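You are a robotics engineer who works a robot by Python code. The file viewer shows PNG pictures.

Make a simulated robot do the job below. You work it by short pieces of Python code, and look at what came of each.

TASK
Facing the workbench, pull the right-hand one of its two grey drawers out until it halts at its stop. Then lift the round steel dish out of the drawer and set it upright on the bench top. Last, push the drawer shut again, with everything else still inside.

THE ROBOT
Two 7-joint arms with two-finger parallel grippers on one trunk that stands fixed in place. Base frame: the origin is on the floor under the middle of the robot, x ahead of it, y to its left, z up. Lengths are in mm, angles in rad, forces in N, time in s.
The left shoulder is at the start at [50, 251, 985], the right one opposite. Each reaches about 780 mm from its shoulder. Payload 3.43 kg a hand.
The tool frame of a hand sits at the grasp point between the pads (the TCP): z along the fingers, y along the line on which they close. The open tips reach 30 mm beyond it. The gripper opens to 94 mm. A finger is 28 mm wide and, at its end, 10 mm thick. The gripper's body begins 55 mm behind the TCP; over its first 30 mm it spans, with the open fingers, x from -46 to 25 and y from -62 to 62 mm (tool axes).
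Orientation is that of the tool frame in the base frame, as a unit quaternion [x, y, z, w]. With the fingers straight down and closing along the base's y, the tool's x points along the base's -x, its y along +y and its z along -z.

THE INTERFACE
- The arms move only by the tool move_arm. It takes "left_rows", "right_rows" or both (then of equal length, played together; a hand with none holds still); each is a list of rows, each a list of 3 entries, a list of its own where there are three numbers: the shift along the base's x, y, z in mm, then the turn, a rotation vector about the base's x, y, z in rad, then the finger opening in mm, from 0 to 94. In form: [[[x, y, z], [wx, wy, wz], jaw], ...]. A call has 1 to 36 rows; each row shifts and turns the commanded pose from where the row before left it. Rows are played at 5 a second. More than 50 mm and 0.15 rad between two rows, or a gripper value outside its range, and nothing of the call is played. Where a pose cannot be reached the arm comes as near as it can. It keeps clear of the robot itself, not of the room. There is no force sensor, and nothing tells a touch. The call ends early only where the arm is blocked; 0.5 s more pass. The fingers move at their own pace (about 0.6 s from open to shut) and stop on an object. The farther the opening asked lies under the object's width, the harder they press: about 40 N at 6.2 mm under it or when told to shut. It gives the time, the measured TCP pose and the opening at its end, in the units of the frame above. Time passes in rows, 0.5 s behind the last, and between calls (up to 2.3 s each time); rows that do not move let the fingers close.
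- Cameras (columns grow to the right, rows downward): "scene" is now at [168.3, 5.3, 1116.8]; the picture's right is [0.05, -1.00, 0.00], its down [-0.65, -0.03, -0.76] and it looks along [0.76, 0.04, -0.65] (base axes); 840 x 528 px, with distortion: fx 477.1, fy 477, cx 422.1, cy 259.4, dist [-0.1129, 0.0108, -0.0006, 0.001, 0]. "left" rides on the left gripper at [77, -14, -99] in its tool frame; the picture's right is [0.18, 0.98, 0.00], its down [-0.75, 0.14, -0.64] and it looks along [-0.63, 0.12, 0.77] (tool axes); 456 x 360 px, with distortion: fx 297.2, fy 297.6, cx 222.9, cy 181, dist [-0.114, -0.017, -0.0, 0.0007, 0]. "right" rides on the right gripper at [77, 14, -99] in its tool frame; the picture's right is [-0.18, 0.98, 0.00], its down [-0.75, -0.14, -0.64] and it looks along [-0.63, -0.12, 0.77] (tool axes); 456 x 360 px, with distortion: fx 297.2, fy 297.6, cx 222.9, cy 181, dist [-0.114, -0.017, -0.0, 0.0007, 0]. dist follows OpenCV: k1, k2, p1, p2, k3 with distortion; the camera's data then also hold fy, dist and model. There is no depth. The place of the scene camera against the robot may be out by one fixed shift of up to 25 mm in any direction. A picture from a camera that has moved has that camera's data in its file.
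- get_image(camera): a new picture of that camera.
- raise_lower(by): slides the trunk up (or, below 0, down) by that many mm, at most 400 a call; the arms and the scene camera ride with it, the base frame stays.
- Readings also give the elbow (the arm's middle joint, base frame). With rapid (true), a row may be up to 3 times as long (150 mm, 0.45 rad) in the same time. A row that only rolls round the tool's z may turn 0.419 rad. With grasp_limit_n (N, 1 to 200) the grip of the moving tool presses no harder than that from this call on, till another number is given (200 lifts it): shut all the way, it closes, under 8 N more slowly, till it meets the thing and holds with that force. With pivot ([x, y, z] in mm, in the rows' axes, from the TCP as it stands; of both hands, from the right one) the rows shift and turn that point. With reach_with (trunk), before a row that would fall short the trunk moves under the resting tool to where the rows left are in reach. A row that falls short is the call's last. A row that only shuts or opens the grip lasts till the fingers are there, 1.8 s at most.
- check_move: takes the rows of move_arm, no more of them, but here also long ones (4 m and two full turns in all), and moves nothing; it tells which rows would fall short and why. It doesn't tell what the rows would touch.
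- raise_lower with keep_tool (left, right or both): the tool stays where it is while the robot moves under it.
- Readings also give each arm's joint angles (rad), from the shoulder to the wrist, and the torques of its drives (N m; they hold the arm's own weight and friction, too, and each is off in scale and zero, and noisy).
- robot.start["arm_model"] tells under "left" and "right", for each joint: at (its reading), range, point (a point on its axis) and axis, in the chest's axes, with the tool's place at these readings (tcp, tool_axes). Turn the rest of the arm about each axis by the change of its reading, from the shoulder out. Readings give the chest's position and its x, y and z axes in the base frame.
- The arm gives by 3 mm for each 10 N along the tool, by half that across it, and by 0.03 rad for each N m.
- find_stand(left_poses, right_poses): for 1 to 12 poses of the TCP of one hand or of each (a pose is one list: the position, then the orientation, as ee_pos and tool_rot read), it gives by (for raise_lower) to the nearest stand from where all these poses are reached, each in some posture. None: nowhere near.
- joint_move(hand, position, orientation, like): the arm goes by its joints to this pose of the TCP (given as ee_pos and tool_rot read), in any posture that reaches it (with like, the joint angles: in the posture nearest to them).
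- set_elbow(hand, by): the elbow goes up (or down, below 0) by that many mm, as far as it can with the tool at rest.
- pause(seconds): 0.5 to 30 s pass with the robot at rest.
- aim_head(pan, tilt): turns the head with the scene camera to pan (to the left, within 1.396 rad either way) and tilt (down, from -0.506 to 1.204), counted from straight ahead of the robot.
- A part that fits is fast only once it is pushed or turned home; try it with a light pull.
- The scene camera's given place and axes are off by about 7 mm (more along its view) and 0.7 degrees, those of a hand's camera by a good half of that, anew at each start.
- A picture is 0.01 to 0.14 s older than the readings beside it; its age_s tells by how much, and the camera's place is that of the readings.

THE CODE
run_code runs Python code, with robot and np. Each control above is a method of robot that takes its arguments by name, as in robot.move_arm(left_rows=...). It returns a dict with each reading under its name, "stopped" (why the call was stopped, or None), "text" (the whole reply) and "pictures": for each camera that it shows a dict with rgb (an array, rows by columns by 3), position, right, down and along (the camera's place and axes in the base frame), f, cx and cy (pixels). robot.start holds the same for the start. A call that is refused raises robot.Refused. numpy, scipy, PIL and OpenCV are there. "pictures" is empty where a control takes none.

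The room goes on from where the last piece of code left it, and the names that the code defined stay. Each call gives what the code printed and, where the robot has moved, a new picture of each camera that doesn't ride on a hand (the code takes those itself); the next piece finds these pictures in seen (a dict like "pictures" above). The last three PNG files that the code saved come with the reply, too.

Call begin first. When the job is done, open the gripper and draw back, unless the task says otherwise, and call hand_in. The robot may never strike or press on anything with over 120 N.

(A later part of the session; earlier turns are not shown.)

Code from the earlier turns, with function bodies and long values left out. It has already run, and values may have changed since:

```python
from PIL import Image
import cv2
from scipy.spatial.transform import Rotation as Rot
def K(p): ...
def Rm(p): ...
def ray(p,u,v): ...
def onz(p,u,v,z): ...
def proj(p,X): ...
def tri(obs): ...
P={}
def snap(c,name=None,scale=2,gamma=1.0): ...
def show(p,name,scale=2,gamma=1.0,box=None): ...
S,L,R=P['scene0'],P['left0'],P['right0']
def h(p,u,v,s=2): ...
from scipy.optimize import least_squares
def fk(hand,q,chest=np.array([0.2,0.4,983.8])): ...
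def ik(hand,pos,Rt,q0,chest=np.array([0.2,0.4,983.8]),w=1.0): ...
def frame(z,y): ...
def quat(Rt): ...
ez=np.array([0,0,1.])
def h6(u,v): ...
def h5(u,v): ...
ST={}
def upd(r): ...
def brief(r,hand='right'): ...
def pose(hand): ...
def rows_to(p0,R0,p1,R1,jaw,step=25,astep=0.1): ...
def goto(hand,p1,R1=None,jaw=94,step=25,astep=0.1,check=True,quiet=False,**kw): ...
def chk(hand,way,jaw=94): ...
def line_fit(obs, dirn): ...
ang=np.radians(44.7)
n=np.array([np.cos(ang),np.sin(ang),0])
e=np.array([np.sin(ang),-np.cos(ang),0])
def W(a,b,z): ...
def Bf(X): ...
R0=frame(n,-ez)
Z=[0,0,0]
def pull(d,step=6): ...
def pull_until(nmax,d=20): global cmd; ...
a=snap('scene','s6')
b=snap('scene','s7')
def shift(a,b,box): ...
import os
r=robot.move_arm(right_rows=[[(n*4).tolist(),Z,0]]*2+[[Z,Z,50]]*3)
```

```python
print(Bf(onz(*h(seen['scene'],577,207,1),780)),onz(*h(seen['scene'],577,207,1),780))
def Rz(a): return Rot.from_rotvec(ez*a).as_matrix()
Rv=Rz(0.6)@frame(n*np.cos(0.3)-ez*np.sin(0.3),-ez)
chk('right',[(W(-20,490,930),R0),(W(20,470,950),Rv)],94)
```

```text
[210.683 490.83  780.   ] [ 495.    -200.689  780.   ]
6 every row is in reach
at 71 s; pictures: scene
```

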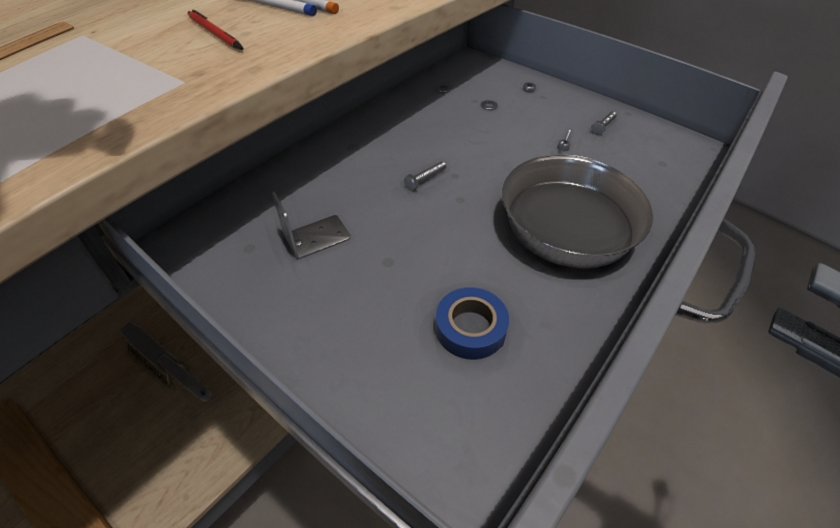

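```python
goto('right',W(-20,490,930),R0,jaw=94)
goto('right',W(20,470,950),Rv,jaw=94)
p=snap('right','r16',2,0.6);print(proj(p,[W(88,159,857),W(88,159,740)])*2)
```

```text
stopped: None | t 72.8 | pos [329.1, -361.1, 929.7] rot [-0.653, 0.272, -0.271, 0.653] open 93.6 
  q [-0.867, 0.838, 1.009, 2.251, -0.639, 0.794, 0.394] tau [0.81, 5.49, 5.08, 1.38, 0.77, -0.48, -0.02] elbow [-85.1, -483.0, 857.2] chest [-0.2, 0.7, 985.9]
stopped: None | t 74.7 | pos [346.9, -321.5, 949.9] rot [0.799, -0.076, 0.054, -0.593] open 93.6 
  q [-0.744, 1.391, 0.913, 1.948, -0.459, 1.237, 0.33] tau [4.58, 6.88, 6.53, 0.24, 0.84, -0.44, 0.07] elbow [34.6, -545.7, 949.3] chest [-0.3, 0.5, 985.9]
[[526.503 359.043]
 [660.894 312.194]]
at 75 s; pictures: scene, r16.png
```

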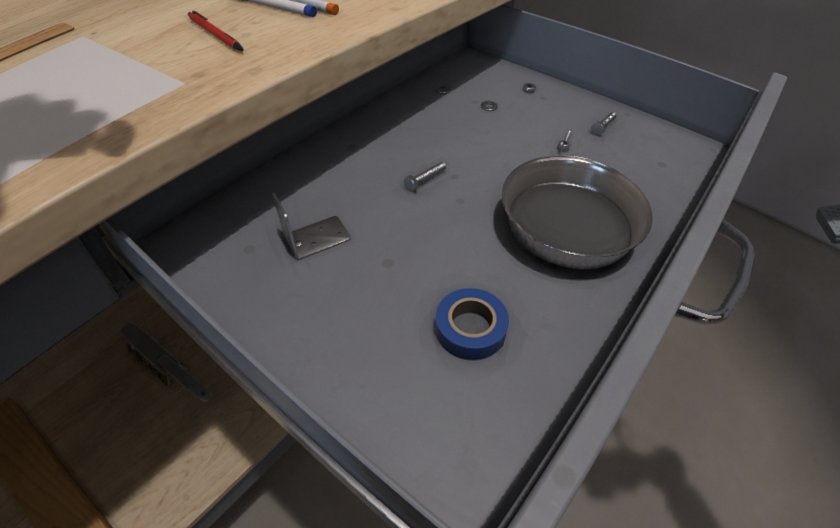

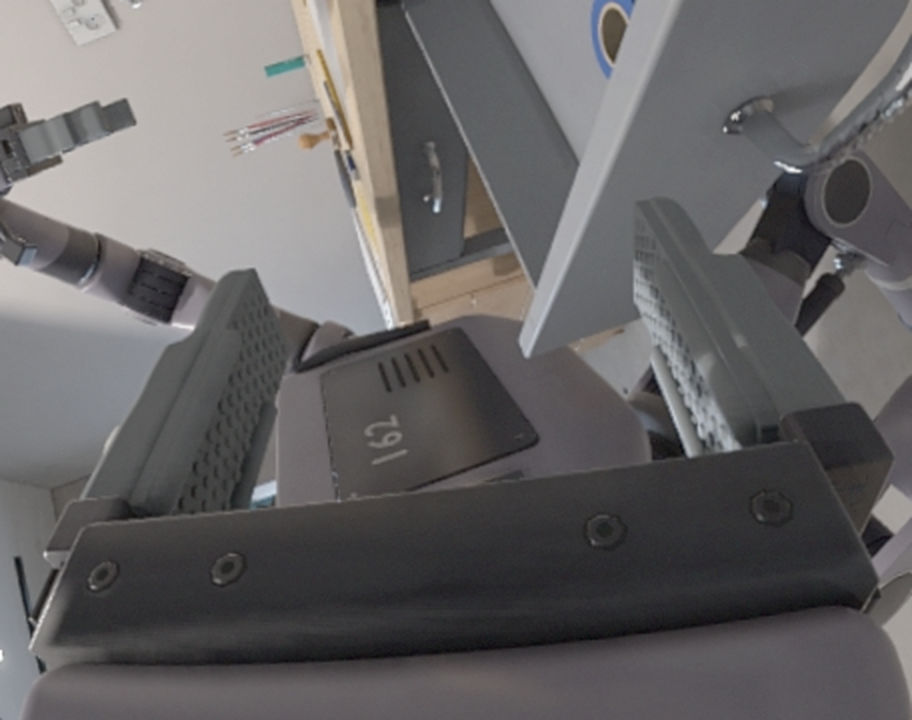

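```python
goto('right',W(70,440,1010),Rz(0.75)@frame(n*np.cos(0.5)-ez*np.sin(0.5),-ez),jaw=94)
p=snap('right','r17',2,0.6);print(p['position'])
Rv2=Rz(0.45)@frame(n*np.cos(0.3)-ez*np.sin(0.3),-ez)
chk('right',[(np.array([250,-330,950]),Rv2)])
```

```text
stopped: None | t 76.0 | pos [357.1, -260.9, 1009.2] rot [0.861, -0.014, 0.013, -0.508] open 93.6 
  q [-0.654, 1.726, 0.97, 1.925, -0.426, 1.244, 0.487] tau [6.35, 6.46, 6.24, -1.33, 0.73, -0.55, -0.01] elbow [97.3, -543.6, 1030.6] chest [-0.3, 0.4, 985.9]
[ 431.7 -357.6 1046.8]
3 every row is in reach
at 76 s; pictures: scene, r17.png
```

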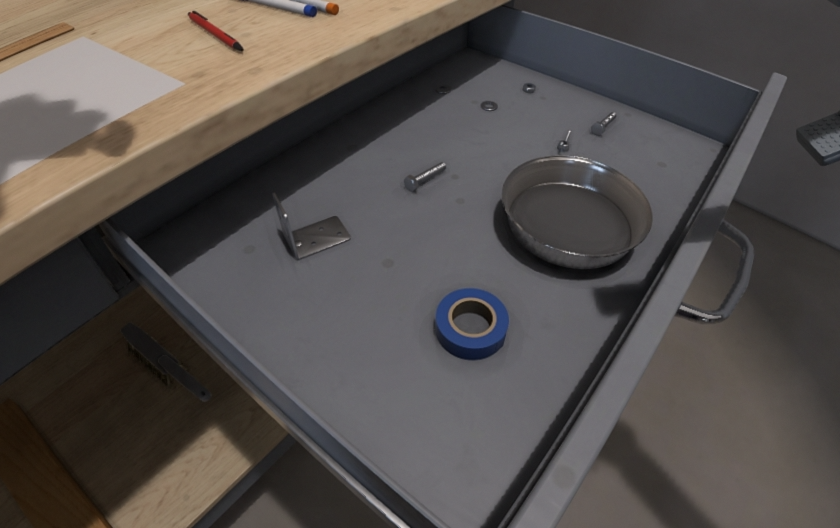

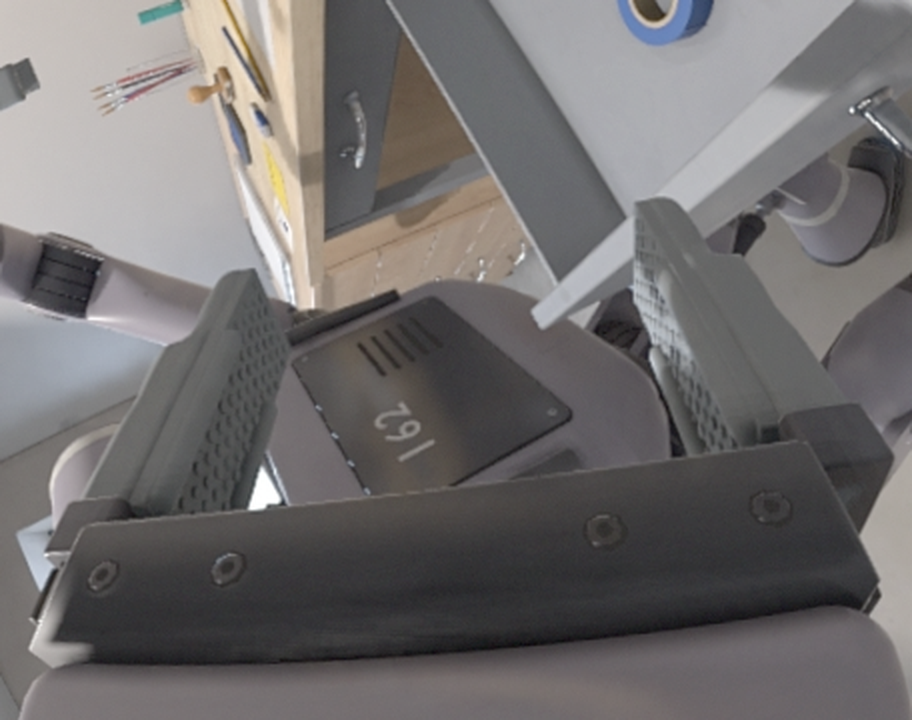

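```python
a,b=P['r16'],P['r17']
print('corner',tri([h(a,526,357),h(b,541,329)]))
print('plate corner',tri([h(a,538,441),h(b,571,416)]),tri([h(a,459,327),h(b,436,296)]),tri([h(a,322,372),h(b,293,362)]))
goto('right',np.array([250,-330,950]),Rv2,jaw=94)
p=snap('right','r18',2,0.6);print(p['position'])
```

```text
corner (array([175.295, -49.379, 857.156]), [0.5, 0.5])
plate corner (array([ 140.377, -106.325,  876.47 ]), [0.5, 0.5]) (array([147.985,  94.905, 877.686]), [0.1, 0.1]) (array([ 144.603,  101.832, 1021.302]), [1.5, 1.5])
stopped: None | t 77.6 | pos [249.8, -330.6, 948.8] rot [0.794, -0.139, 0.1, -0.584] open 93.6 
  q [-0.695, 0.894, 1.187, 2.257, -0.681, 1.426, 0.681] tau [0.72, 7.19, 4.41, 0.07, 0.85, -0.61, -0.02] elbow [-54.5, -497.2, 850.1] chest [0.6, -0.3, 987.2]
[ 290.1 -451.   964.5]
at 78 s; pictures: scene, r18.png
```

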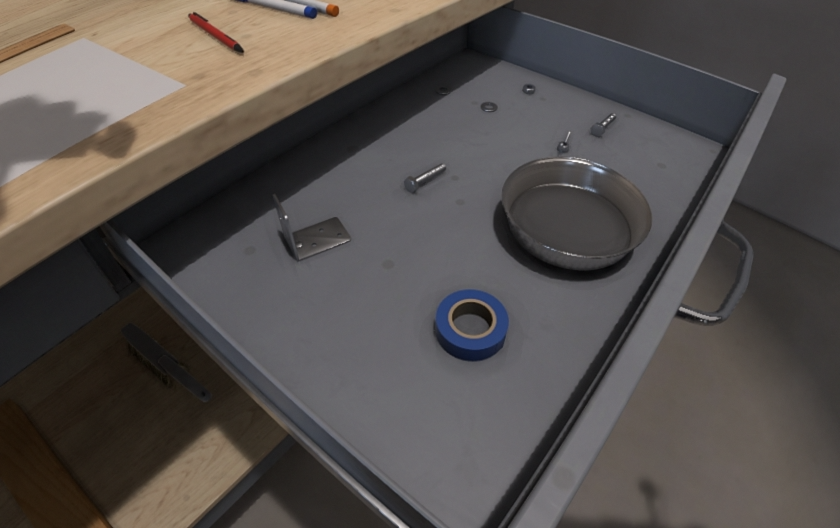

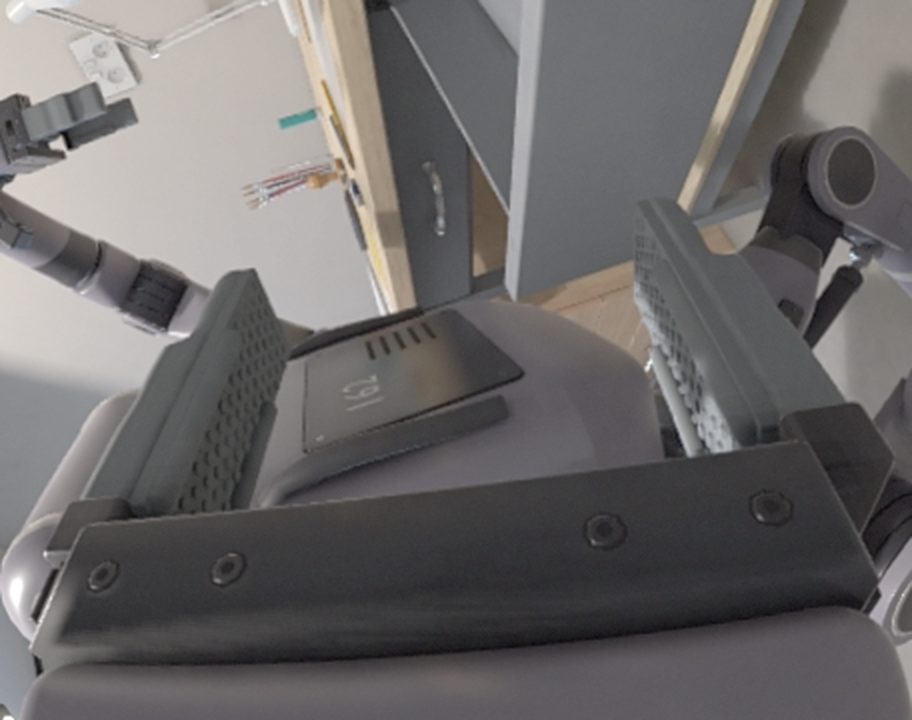

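```python
sc=seen['scene']
for z in (742,750):
    print(z,[Bf(onz(*h(sc,u,v,1),z)) for u,v in [(470,46),(140,238),(726,146),(445,522)]])
def Rdown(yaw,tilt=0):
    # tool y along base direction yaw
    y=np.array([np.cos(yaw),np.sin(yaw),0]);return frame(-ez*np.cos(tilt)+y*np.sin(tilt),y)
D=W(210,490,780)
for nm,yaw in [('y=+n',ang),('y=-e',ang+np.pi/2),('y=-n',ang+np.pi),('y=+e',ang-np.pi/2)]:
    Rd=Rdown(yaw)
    poses=[list(W(210,490,800))+quat(Rd),list(W(210,490,1000))+quat(Rd),list(W(530,420,1000))+quat(Rd),list(W(530,420,940))+quat(Rd)]
    print(nm,robot.find_stand(right_poses=poses)['text'])
for u,v in [(640,52),(600,75),(527,47),(432,77),(420,97),(397,97),(331,130),(275,157),(402,48)]:
    print(u,v,Bf(onz(*h(S,u,v,1),900)))
```

```text
742 [array([560.816, 798.893, 742.   ]), array([569.41 , 189.918, 742.   ]), array([120.012, 790.732, 742.   ]), array([140.823, 185.977, 742.   ])]
750 [array([550.775, 783.886, 750.   ]), array([559.18 , 188.339, 750.   ]), array([119.692, 775.905, 750.   ]), array([140.044, 184.485, 750.   ])]
y=+n by: None
y=-e by: None
y=-n by: None
y=+e by: None
640 52 [459.906 879.484 900.   ]
600 75 [440.329 725.599 900.   ]
527 47 [585.024 748.968 900.   ]
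432 77 [579.69 541.51 900.  ]
420 97 [537.831 483.135 900.   ]
397 97 [556.366 462.798 900.   ]
331 130 [532.994 353.719 900.   ]
275 157 [520.271 281.091 900.   ]
402 48 [707.001 596.716 900.   ]
at 78 s; pictures: scene
```

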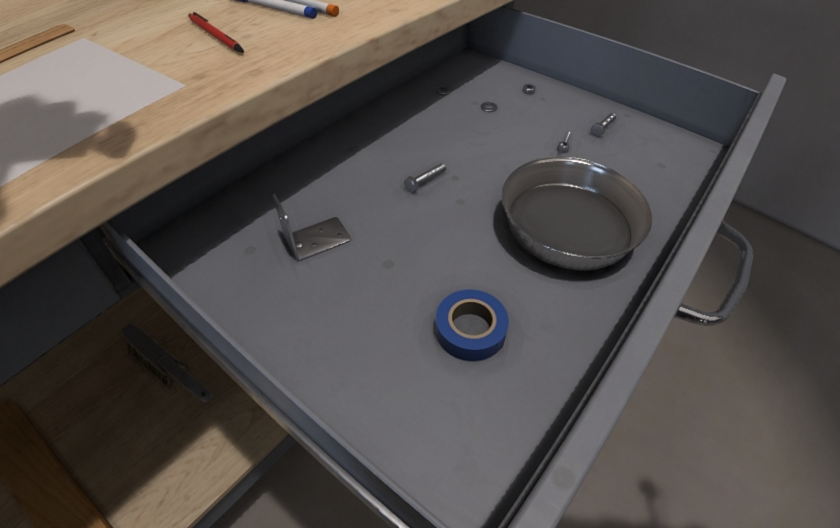

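```python
def ortho(p,z,nr,er,s=1.0,grid=100):
    ns=np.arange(nr[1],nr[0],-1/s);es=np.arange(er[0],er[1],1/s)
    E,N=np.meshgrid(es,ns);X=N[...,None]*n+E[...,None]*e+ez*z
    Xc=(X-p['position'])@Rm(p);x=Xc[...,0]/Xc[...,2];y=Xc[...,1]/Xc[...,2];r2=x*x+y*y
    k1,k2,p1,p2,k3=p['dist'];f=1+k1*r2+k2*r2**2
    u=p['f']*(x*f+2*p1*x*y+p2*(r2+2*x*x))+p['cx'];v=p['fy']*(y*f+p1*(r2+2*y*y)+2*p2*x*y)+p['cy']
    bad=(Xc[...,2]<=0)|(r2>1.7);u[bad]=-9;v[bad]=-9
    return cv2.remap(p['rgb'],u.astype(np.float32),v.astype(np.float32),cv2.INTER_CUBIC)
def gridsave(im,name,nr,er,s,grid=100):
    im=im.copy()
    for a in range(int(np.ceil(nr[0]/grid))*grid,nr[1],grid):
        y=int((nr[1]-a)*s);cv2.line(im,(0,y),(im.shape[1],y),(0,255,255),1);cv2.putText(im,str(a),(2,y-3),0,0.45,(255,0,0),1)
    for b in range(int(np.ceil(er[0]/grid))*grid,er[1],grid):
        x=int((b-er[0])*s);cv2.line(im,(x,0),(x,im.shape[0]),(0,255,255),1);cv2.putText(im,str(b),(x+2,12),0,0.45,(255,0,0),1)
    Image.fromarray(im).save(name+'.png')
robot.aim_head(pan=1.15,tilt=0.55);snap('scene','s8',1.5)
robot.aim_head(pan=-0.1,tilt=0.85)
nr,er=(400,1200),(-650,950)
i1=ortho(P['s1'],900,nr,er);i2=ortho(P['s2'],900,nr,er);i3=ortho(P['s8'],900,nr,er)
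im=i1.copy();im[:,1100:]=i2[:,1100:];im[:,:450]=i3[:,:450]
gridsave(im,'ortho',nr,er,1)
```

```text
at 81 s; pictures: scene, s8.png, ortho.png
```

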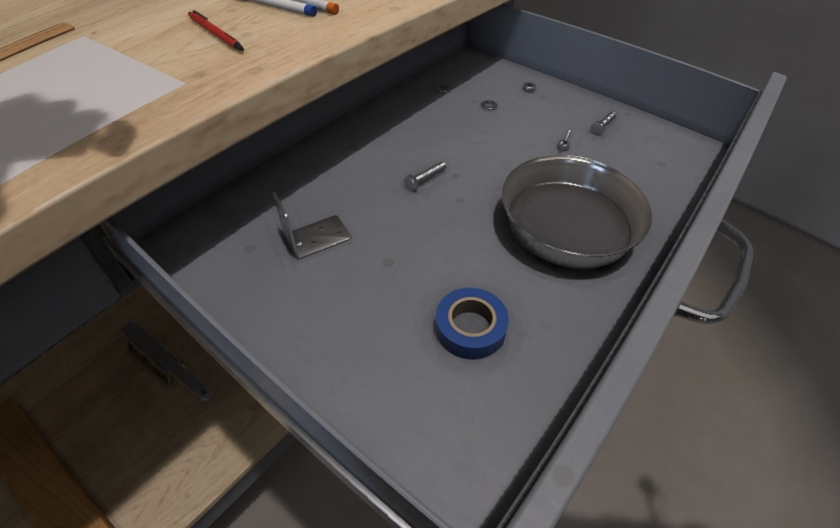

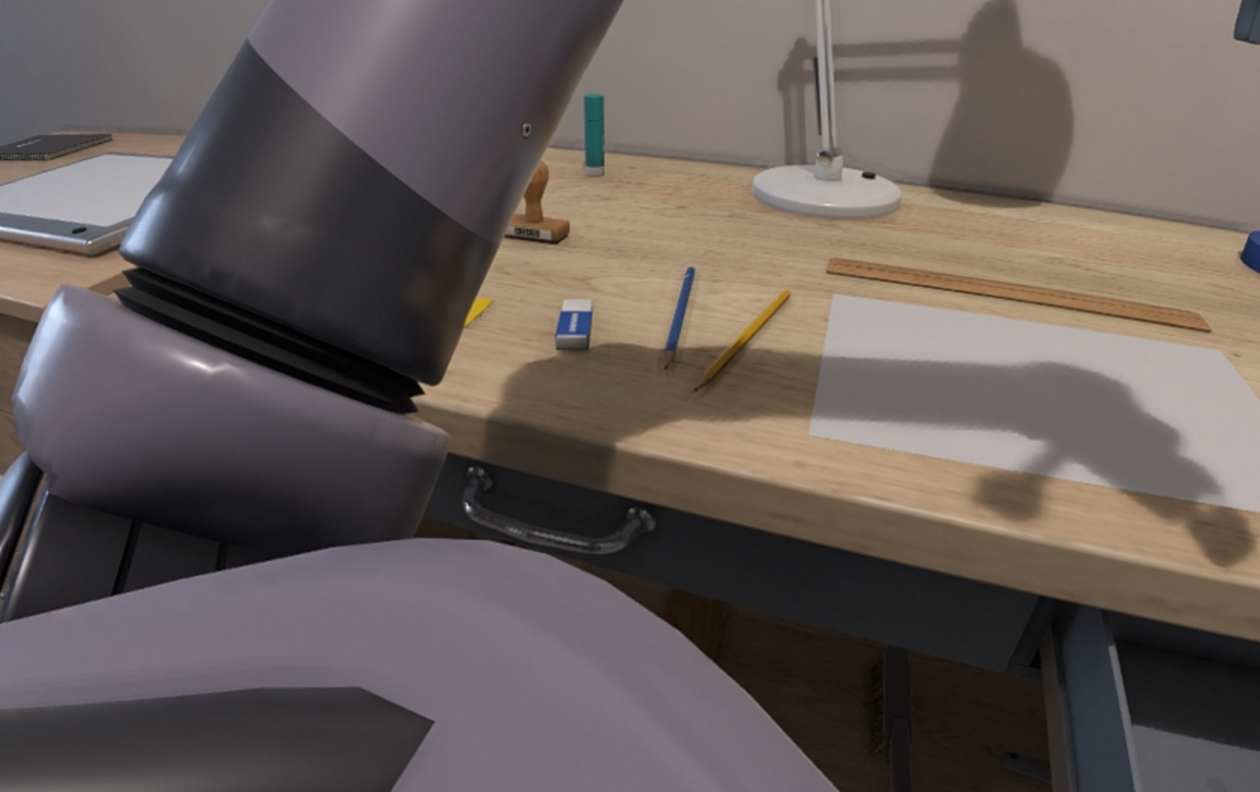

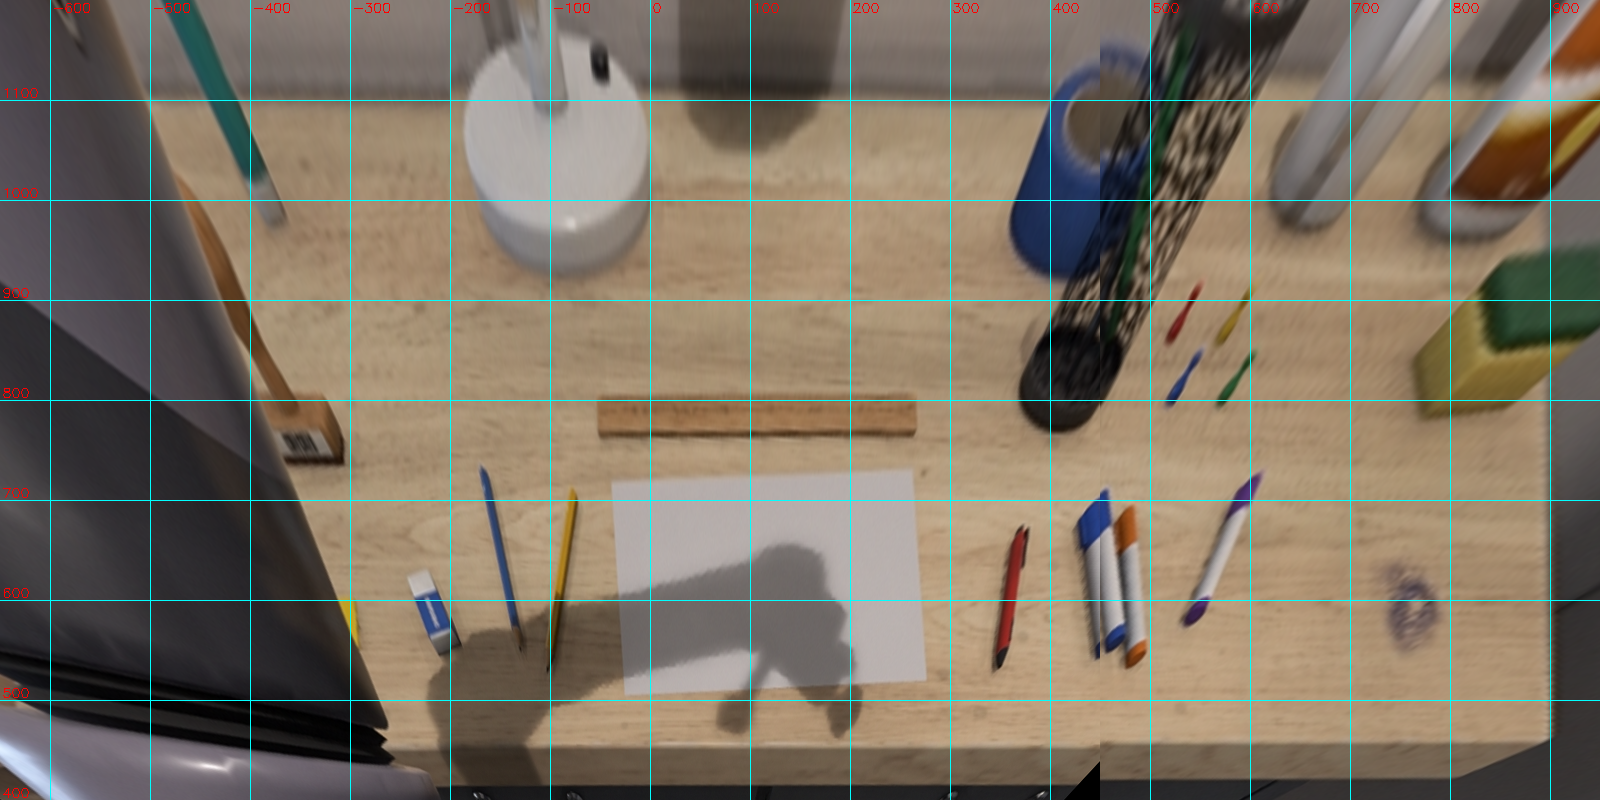

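```python
X,er_=tri([h(P['r1'],137,314),h(P['r9'],208,305),h(P['r15'],253,220),h(P['s2'],85,40,1.5)]);print('lamp head',Bf(X),er_)
def Rgrip(dirn,t):
    y=np.array(dirn,float);return frame(-ez*np.cos(t)+y*np.sin(t),y)
Rp=Rgrip(e,0.38);Rq=Rgrip(n,0.38)
for pos,Rr in [(W(210,418,785),Rp),(W(210,418,1020),Rp),(W(500,100,1020),Rgrip((n+e)/2**.5,0.38)),(W(760,-185,1020),Rq),(W(760,-185,935),Rq)]:
    q,er=ik('left',pos,Rr,np.array([1.9,0.3,-1.6,1.1,-0.5,1.3,1.57]));pts=fk('left',q)[2];print(Bf(pos),q,round(er,1),Bf(pts[3]),Bf(pts[5]))
Rv3=frame(n*np.cos(0.75)-ez*np.sin(0.75),-ez)
chk('right',[(W(60,560,960),Rv),(W(110,580,940),Rv3)])
```

```text
lamp head [ 917.901  135.295 1243.624] [3.5, 8.0, 3.8, 10.1]
[210. 418. 785.] [ 2.003 -0.313 -2.169  1.293 -1.152  0.745  2.238] 0.0 [ 320.02   113.68  1090.082] [209.888 347.486 961.432]
[ 210.  418. 1020.] [ 2.304 -0.257 -1.864  0.984 -0.862  1.26   1.949] 0.0 [ 298.491   74.113 1168.844] [ 209.867  347.482 1196.429]
[ 500.  100. 1020.] [ 2.359  0.998 -1.794  1.901 -1.324  1.615  2.45 ] 0.0 [ 472.402 -223.255 1106.621] [ 450.059   50.205 1196.428]
[ 760. -185. 1020.] [ 2.371  1.29  -1.857  1.072 -1.813  1.761  2.02 ] 0.0 [ 462.81  -290.612 1052.286] [ 689.493 -184.866 1196.432]
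[ 760. -185.  935.] [ 2.061  1.45  -1.686  1.268 -1.835  1.62   2.111] 0.0 [ 454.322 -316.489 1007.897] [ 689.489 -184.874 1111.43 ]
7 every row is in reach
at 81 s; pictures: scene
```

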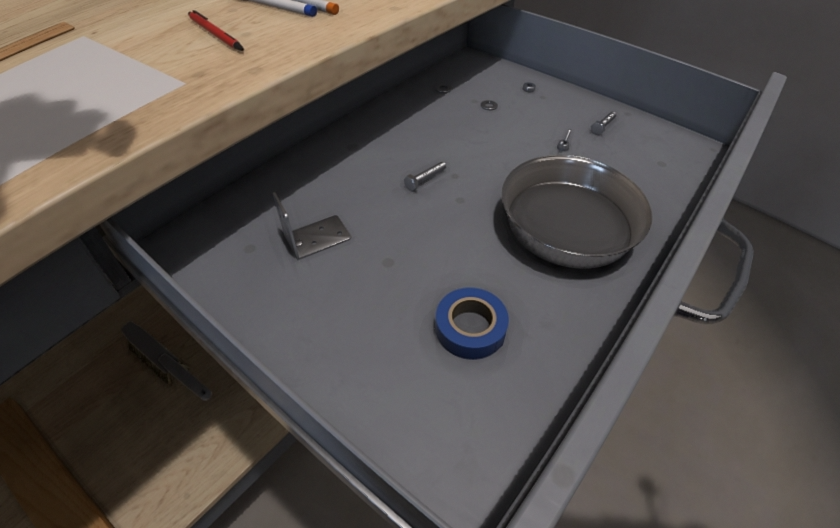

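```python
goto('right',W(60,560,975),Rv,quiet=True)
goto('right',W(110,600,970),Rv3)
snap('right','r19',2,0.7)
goto('right',W(190,640,930),frame(n*np.cos(0.9)-ez*np.sin(0.9),-ez)) if False else None
p=snap('scene','s9');show(p,'s9',5,0.8,(480,130,680,290))
```

```text
stopped: None | t 85.2 | pos [498.5, -350.6, 969.5] rot [0.845, -0.352, 0.156, -0.371] open 93.6 
  q [-0.408, 2.004, 0.464, 1.698, -0.703, 0.829, 0.901] tau [8.6, 8.37, 6.44, -2.36, 0.3, -0.71, 0.06] elbow [118.9, -516.2, 1097.7] chest [-0.3, -0.2, 985.3]
at 85 s; pictures: scene, r19.png, s9.png
```

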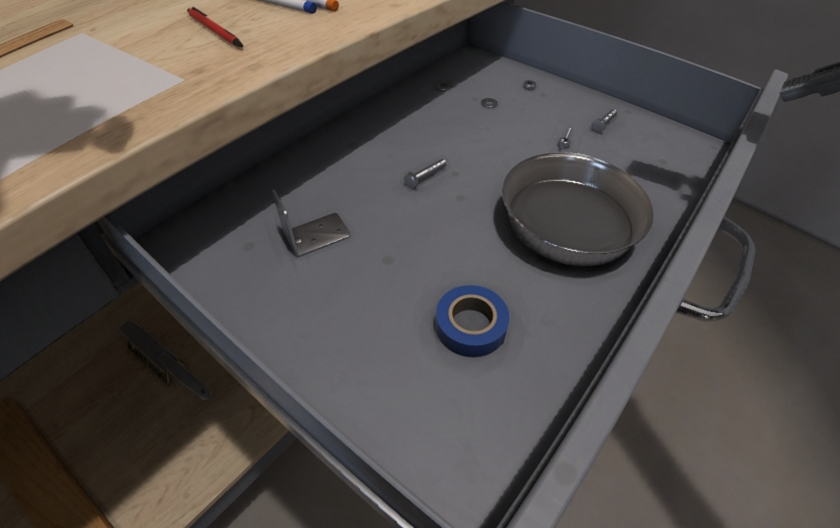

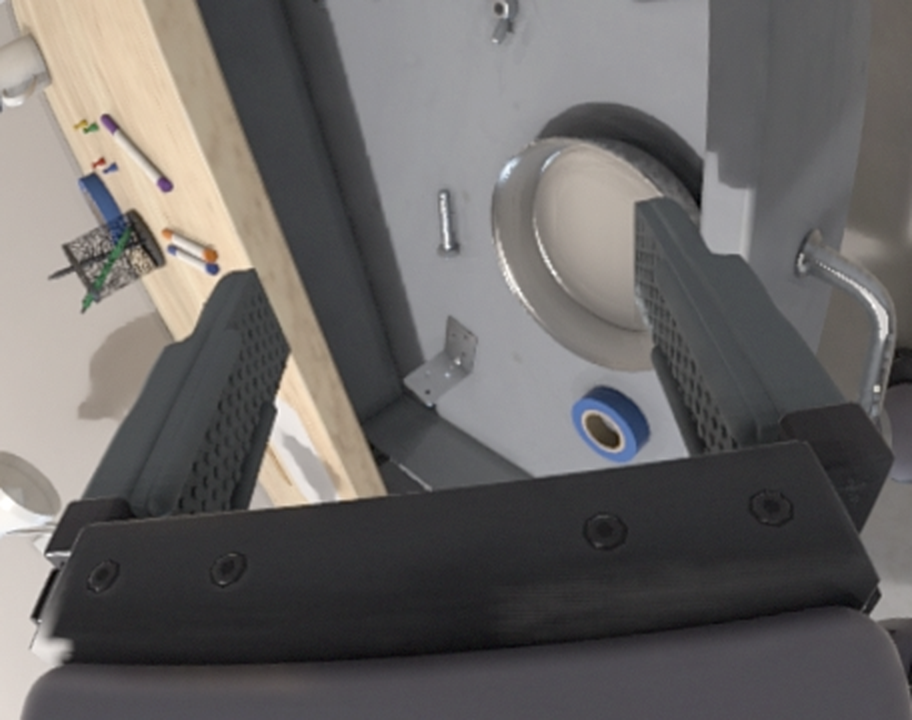

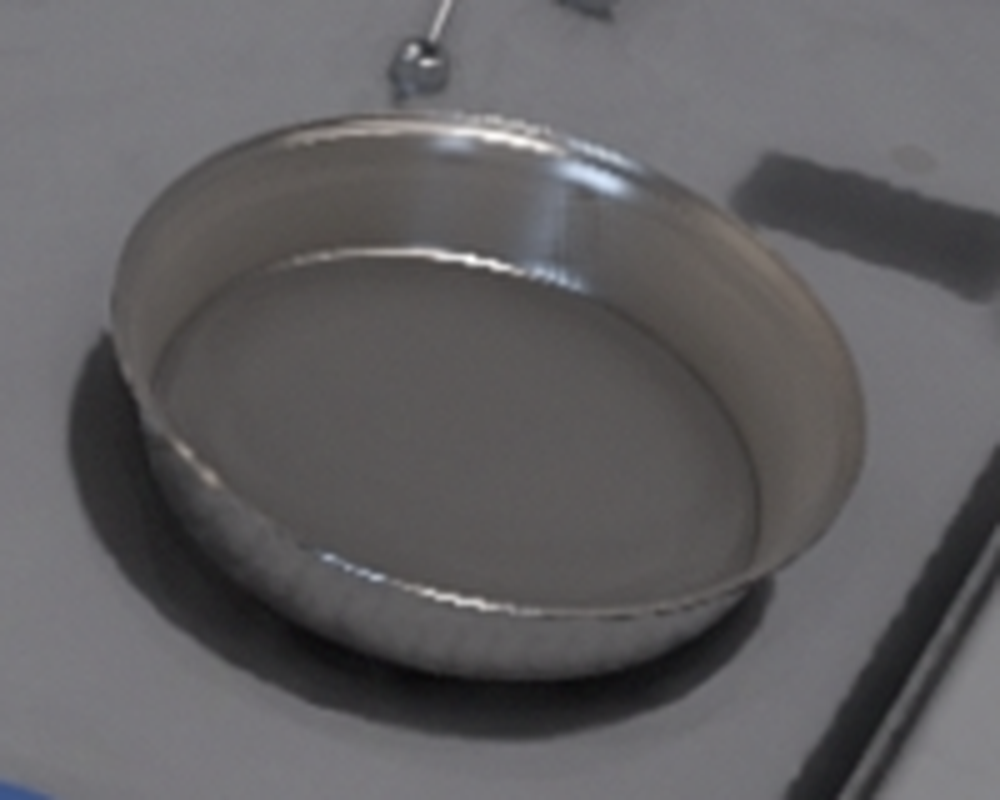

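```python
Rv4=frame(n*np.cos(0.95)-ez*np.sin(0.95),-ez)
chk('right',[(W(160,700,980),Rv4)])
pl=W(230,370,1000)
q,er=ik('left',pl,Rp,np.array([2.2,-0.1,-1.8,1.2,-0.9,1.3,1.9]));print(q,er)
q0=np.array(ST['left_joint angles'])
for s in np.linspace(0,1,7):
    p,Rr,pts=fk('left',q0+(q-q0)*s);print(Bf(p),Bf(pts[3]),Bf(pts[5]))
```

```text
3 every row is in reach
[ 2.307 -0.043 -1.826  1.343 -0.974  1.177  2.085] 0.0035376388681641457
[ 440.318  167.544 1151.31 ] [ 402.793  -84.79  1205.919] [ 440.055  167.453 1341.31 ]
[ 418.043  212.388 1129.66 ] [ 395.882  -63.253 1204.995] [ 407.719  201.683 1319.077]
[ 390.816  254.025 1106.106] [ 388.136  -42.045 1202.558] [ 373.911  231.418 1293.997]
[ 358.364  291.577 1080.938] [ 379.534  -21.331 1198.675] [ 338.905  256.299 1266.618]
[ 320.601  324.083 1054.525] [ 370.061   -1.269 1193.423] [ 303.006  276.049 1237.509]
[ 277.675  350.548 1027.343] [ 359.71    17.986 1186.897] [ 266.543  290.476 1207.253]
[ 230.     370.002 1000.001] [ 348.482   36.29  1179.2  ] [ 229.87   299.48  1176.428]
at 85 s; pictures: scene
```

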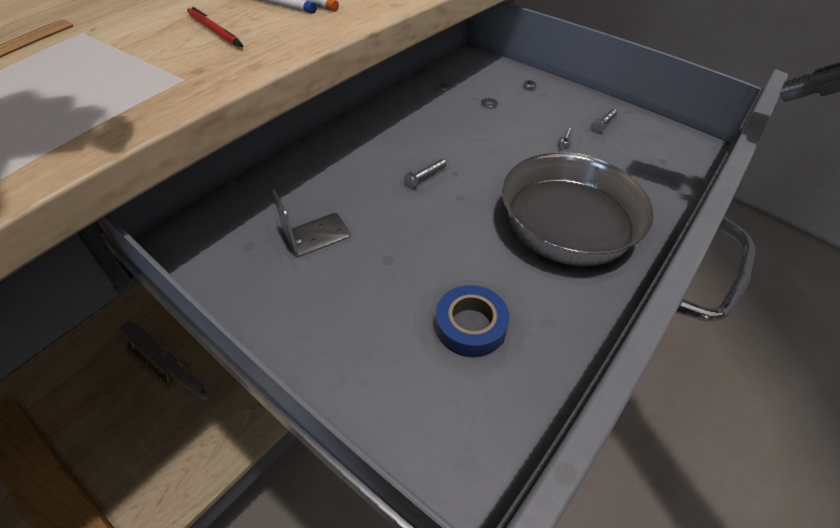

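```python
goto('right',W(160,700,980),Rv4)
r=robot.joint_move(hand='left',position=pl.tolist(),orientation=quat(Rp),like=q.tolist());brief(r,'left')
snap('right','r20',2,0.7);snap('left','l1',2,0.7)
```

```text
stopped: None | t 86.6 | pos [607.2, -384.7, 979.4] rot [0.881, -0.364, 0.113, -0.281] open 93.6 
  q [-0.899, 2.442, 0.66, 0.883, -0.436, 1.19, 0.646] tau [13.33, 4.05, 4.29, -3.48, 0.39, -0.46, 0.07] elbow [245.6, -436.8, 1117.9] chest [-0.3, -0.3, 985.3]
stopped: None | t 92.0 | pos [423.4, -101.9, 999.9] rot [0.909, 0.373, 0.072, 0.173] open 94.1 
  q [2.306, -0.044, -1.827, 1.344, -0.976, 1.178, 2.086] tau [10.61, 3.91, 4.04, -3.87, -0.03, -0.49, -0.18] elbow [272.1, 217.2, 1184.2] chest [0.0, -0.4, 984.3]
at 92 s; pictures: scene, r20.png, l1.png
```

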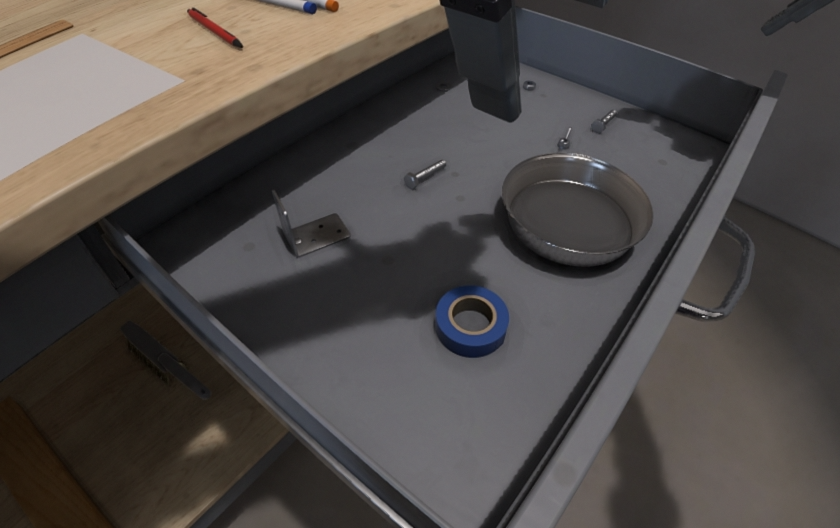

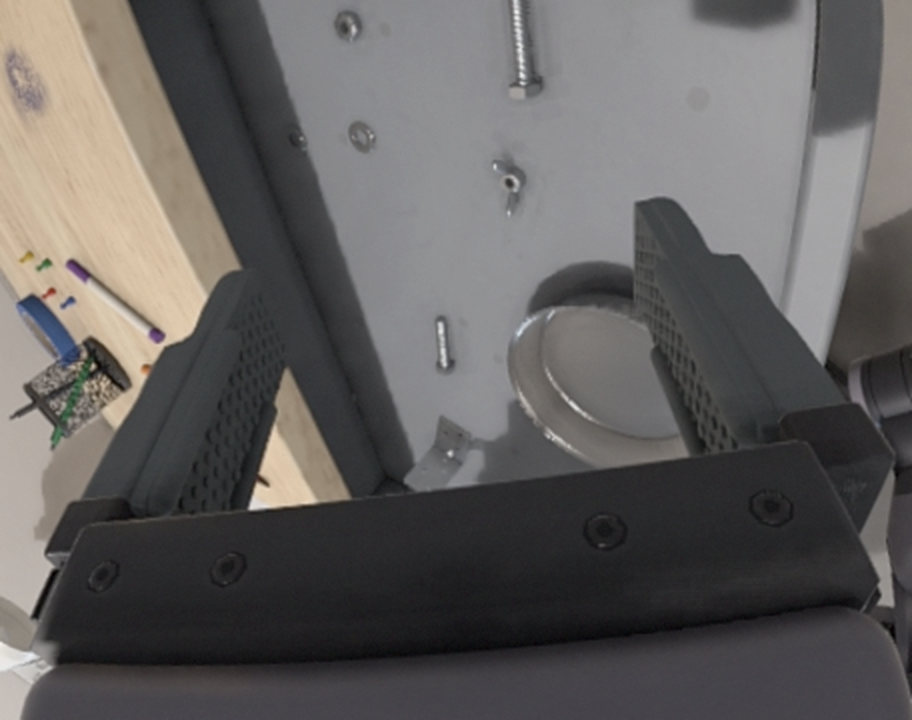

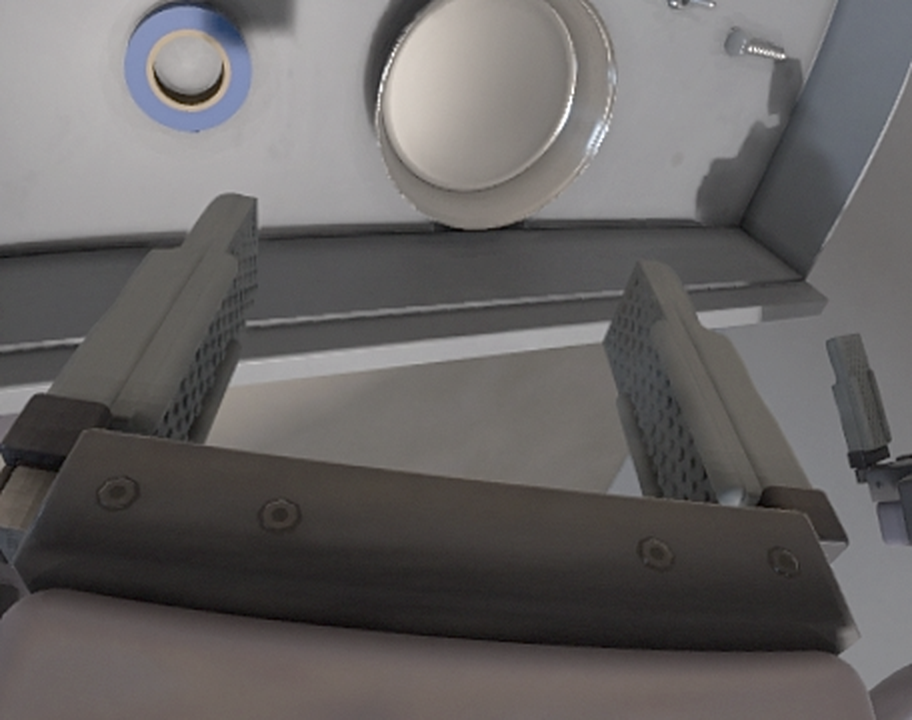

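```python
goto('left',W(260,400,900),Rp)
snap('left','l2',2,0.8)
def s5(u,v): return (P['s9'],480+(u+.5)/5-.5,130+(v+.5)/5-.5)
rim={'s':[s5(*x) for x in [(110,310),(135,235),(210,158),(310,120),(420,112),(560,133),(690,190),(790,267),(850,355),(865,430),(840,515),(770,575),(660,610),(540,612),(400,587),(280,535),(190,460),(130,385)]],
 'r19':[h(P['r19'],*x) for x in [(492,215),(503,168),(545,139),(600,146),(645,175),(502,275),(540,328),(590,360),(640,371)]],
 'r20':[h(P['r20'],*x) for x in [(508,360),(520,325),(560,305),(620,311),(520,405),(555,443),(595,466)]],
 'l1':[h(P['l1'],*x) for x in [(375,115),(385,60),(425,5),(617,70),(605,20),(604,135),(560,193),(485,229),(430,218),(392,180)]]}
bot={'s':[s5(*x) for x in [(155,375),(190,310),(260,268),(380,250),(500,265),(620,310),(710,385),(755,470),(757,540)]],
 'r19':[h(P['r19'],*x) for x in [(535,205),(545,170),(570,148),(545,255),(580,302),(630,330)]],
 'r20':[h(P['r20'],*x) for x in [(543,350),(555,318),(560,397),(600,427),(660,439)]],
 'l1':[h(P['l1'],*x) for x in [(576,70),(560,20),(562,125),(520,173),(465,191),(415,175),(387,135)]]}
def fitc(obs,x0):
    def f(x): return [np.linalg.norm(Bf(onz(p,u,v,x[2]))[:2]-x[:2])-x[3] for p,u,v in obs]
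    s=least_squares(f,x0);return s.x,round(np.std(s.fun),2)
for nm,d,z in (('rim',rim,780),('bot',bot,750)):
    print(nm,'all',fitc(sum(d.values(),[]),[210,490,z,70]))
    print(nm,'hands',fitc(d['r19']+d['r20']+d['l1'],[210,490,z,70]))
```

```text
stopped: None | t 93.7 | pos [466.4, -102.1, 898.7] rot [0.908, 0.372, 0.071, 0.177] open 94.1 
  q [2.115, -0.077, -1.967, 1.337, -1.103, 0.988, 2.073] tau [12.2, 3.17, 4.82, -2.95, -0.12, -0.53, -0.12] elbow [306.9, 210.3, 1131.1] chest [-0.1, -0.4, 984.3]
rim all (array([214.461, 490.67 , 788.964,  74.773]), np.float64(1.44))
rim hands (array([215.668, 490.642, 788.962,  74.586]), np.float64(1.49))
bot all (array([214.038, 490.302, 761.432,  62.056]), np.float64(1.26))
bot hands (array([214.245, 490.689, 762.658,  61.117]), np.float64(1.12))
at 94 s; pictures: scene, l2.png
```

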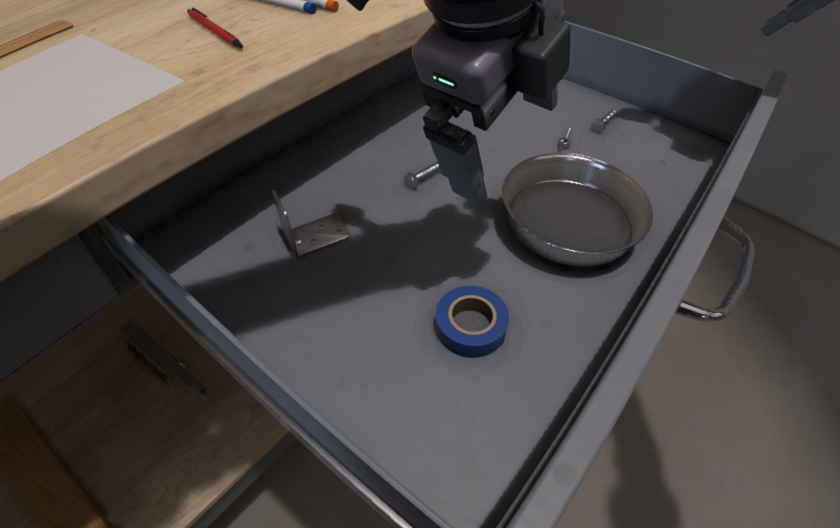

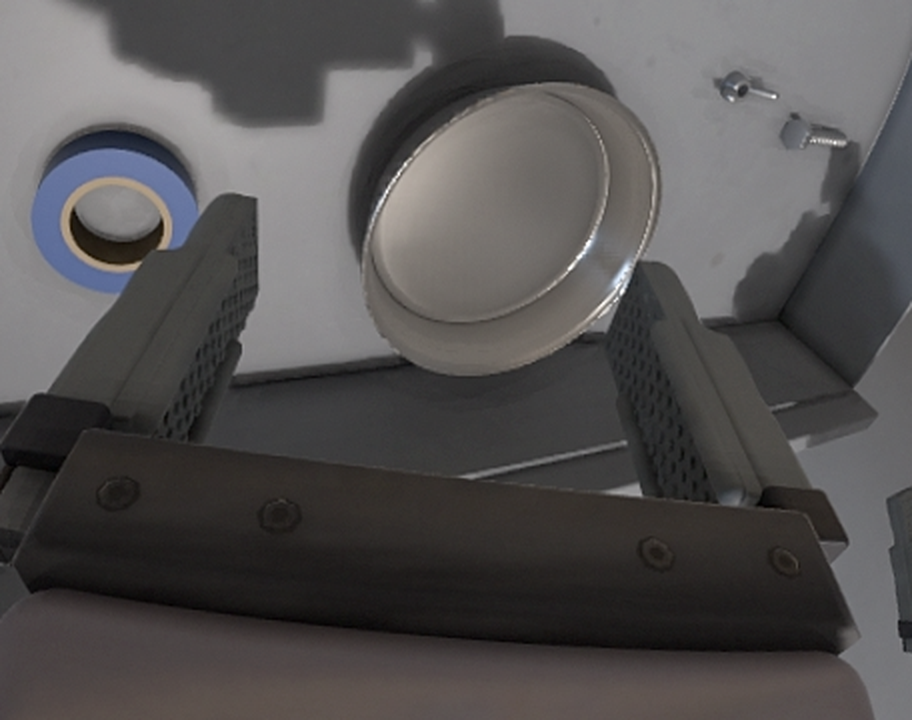

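```python
rim['l2']=[h(P['l2'],*x) for x in [(361,265),(372,210),(410,155),(470,103),(545,82),(610,95),(650,140),(662,195),(640,265),(590,325),(530,364),(470,376),(410,360),(375,320)]]
bot['l2']=[h(P['l2'],*x) for x in [(545,92),(590,118),(608,170),(598,225),(560,282),(510,313),(460,323),(410,310),(378,275)]]
for nm,d,z in (('rim',rim,780),('bot',bot,750)):
    print(nm,'all',fitc(sum(d.values(),[]),[210,490,z,70]))
    print(nm,'left',fitc(d['l1']+d['l2'],[210,490,z,70]))
    for k in d:
        zz=789 if nm=='rim' else 761
        X=np.array([Bf(onz(p,u,v,zz))[:2] for p,u,v in d[k]]);s=least_squares(lambda x:np.linalg.norm(X-x[:2],axis=1)-x[2],[210,490,70]);print('  ',k,s.x)
X,er_=tri([h(P['r20'],698,98),h(P['l1'],677,159),h(P['s9'],662,162,1)]);print('floor spot',Bf(X),er_)
X,er_=tri([h(P['r20'],361,135),h(P['s9'],489,103,1)]);print('washer',Bf(X),er_)
X,er_=tri([h(P['r20'],509,183),h(P['l2'],739,89),h(P['r19'],498,8)]);print('wingnut top',Bf(X),er_)
X,er_=tri([h(P['r19'],603,430),h(P['l2'],113,224),h(P['l1'],188,70),h(P['s9'],472,313,1)]);print('tape top',Bf(X),er_)
```

```text
rim all (array([214.213, 490.952, 789.25 ,  74.613]), np.float64(1.45))
rim left (array([217.515, 487.447, 795.185,  72.379]), np.float64(0.91))
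   s [213.198 490.629  74.7  ]
   r19 [216.996 490.021  74.793]
   r20 [211.653 491.364  76.292]
   l1 [215.717 490.532  74.285]
   l2 [213.629 492.288  74.496]
bot all (array([214.067, 490.806, 761.668,  62.048]), np.float64(1.32))
bot left (array([216.734, 488.779, 766.307,  61.126]), np.float64(0.63))
   s [213.049 488.429  63.756]
   r19 [214.722 490.585  62.358]
   r20 [215.371 486.647  59.751]
   l1 [215.047 490.965  62.164]
   l2 [213.86  492.74   62.533]
floor spot [176.596 677.369 745.164] [0.6, 1.4, 1.3]
washer [417.479 643.273 747.07 ] [0.1, 0.1]
wingnut top [289.579 621.077 755.811] [1.0, 1.3, 2.1]
tape top [221.142 325.691 766.321] [0.7, 0.9, 0.5, 1.3]
at 94 s; pictures: none, as the robot has not moved
```

```python
Rp=Rgrip(e,0.42)
G=W(214.5,415.5,792.5)
chk('left',[(G-Rp[:,2]*45,Rp),(G,Rp),(G+ez*200,Rp)],36)
goto('left',G-Rp[:,2]*45,Rp,jaw=36,step=15);print(Bf(ST['left_ee_pos']))
snap('left','l3',2,0.8);p=snap('scene','s10');show(p,'s10',4,0.7,(440,90,680,290));snap('right','r21',2,0.7)
```

```text
7 every row is in reach
stopped: None | t 95.2 | pos [433.0, -130.7, 835.1] rot [0.905, 0.372, 0.078, 0.19] open 35.5 
  q [2.093, -0.18, -2.059, 1.454, -1.229, 0.798, 2.309] tau [11.45, 3.31, 4.29, -3.24, -0.15, -0.45, -0.14] elbow [305.3, 180.4, 1121.5] chest [-0.1, -0.5, 984.3]
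[215.842 397.471 835.1  ]
at 95 s; pictures: scene, l3.png, s10.png, r21.png
```

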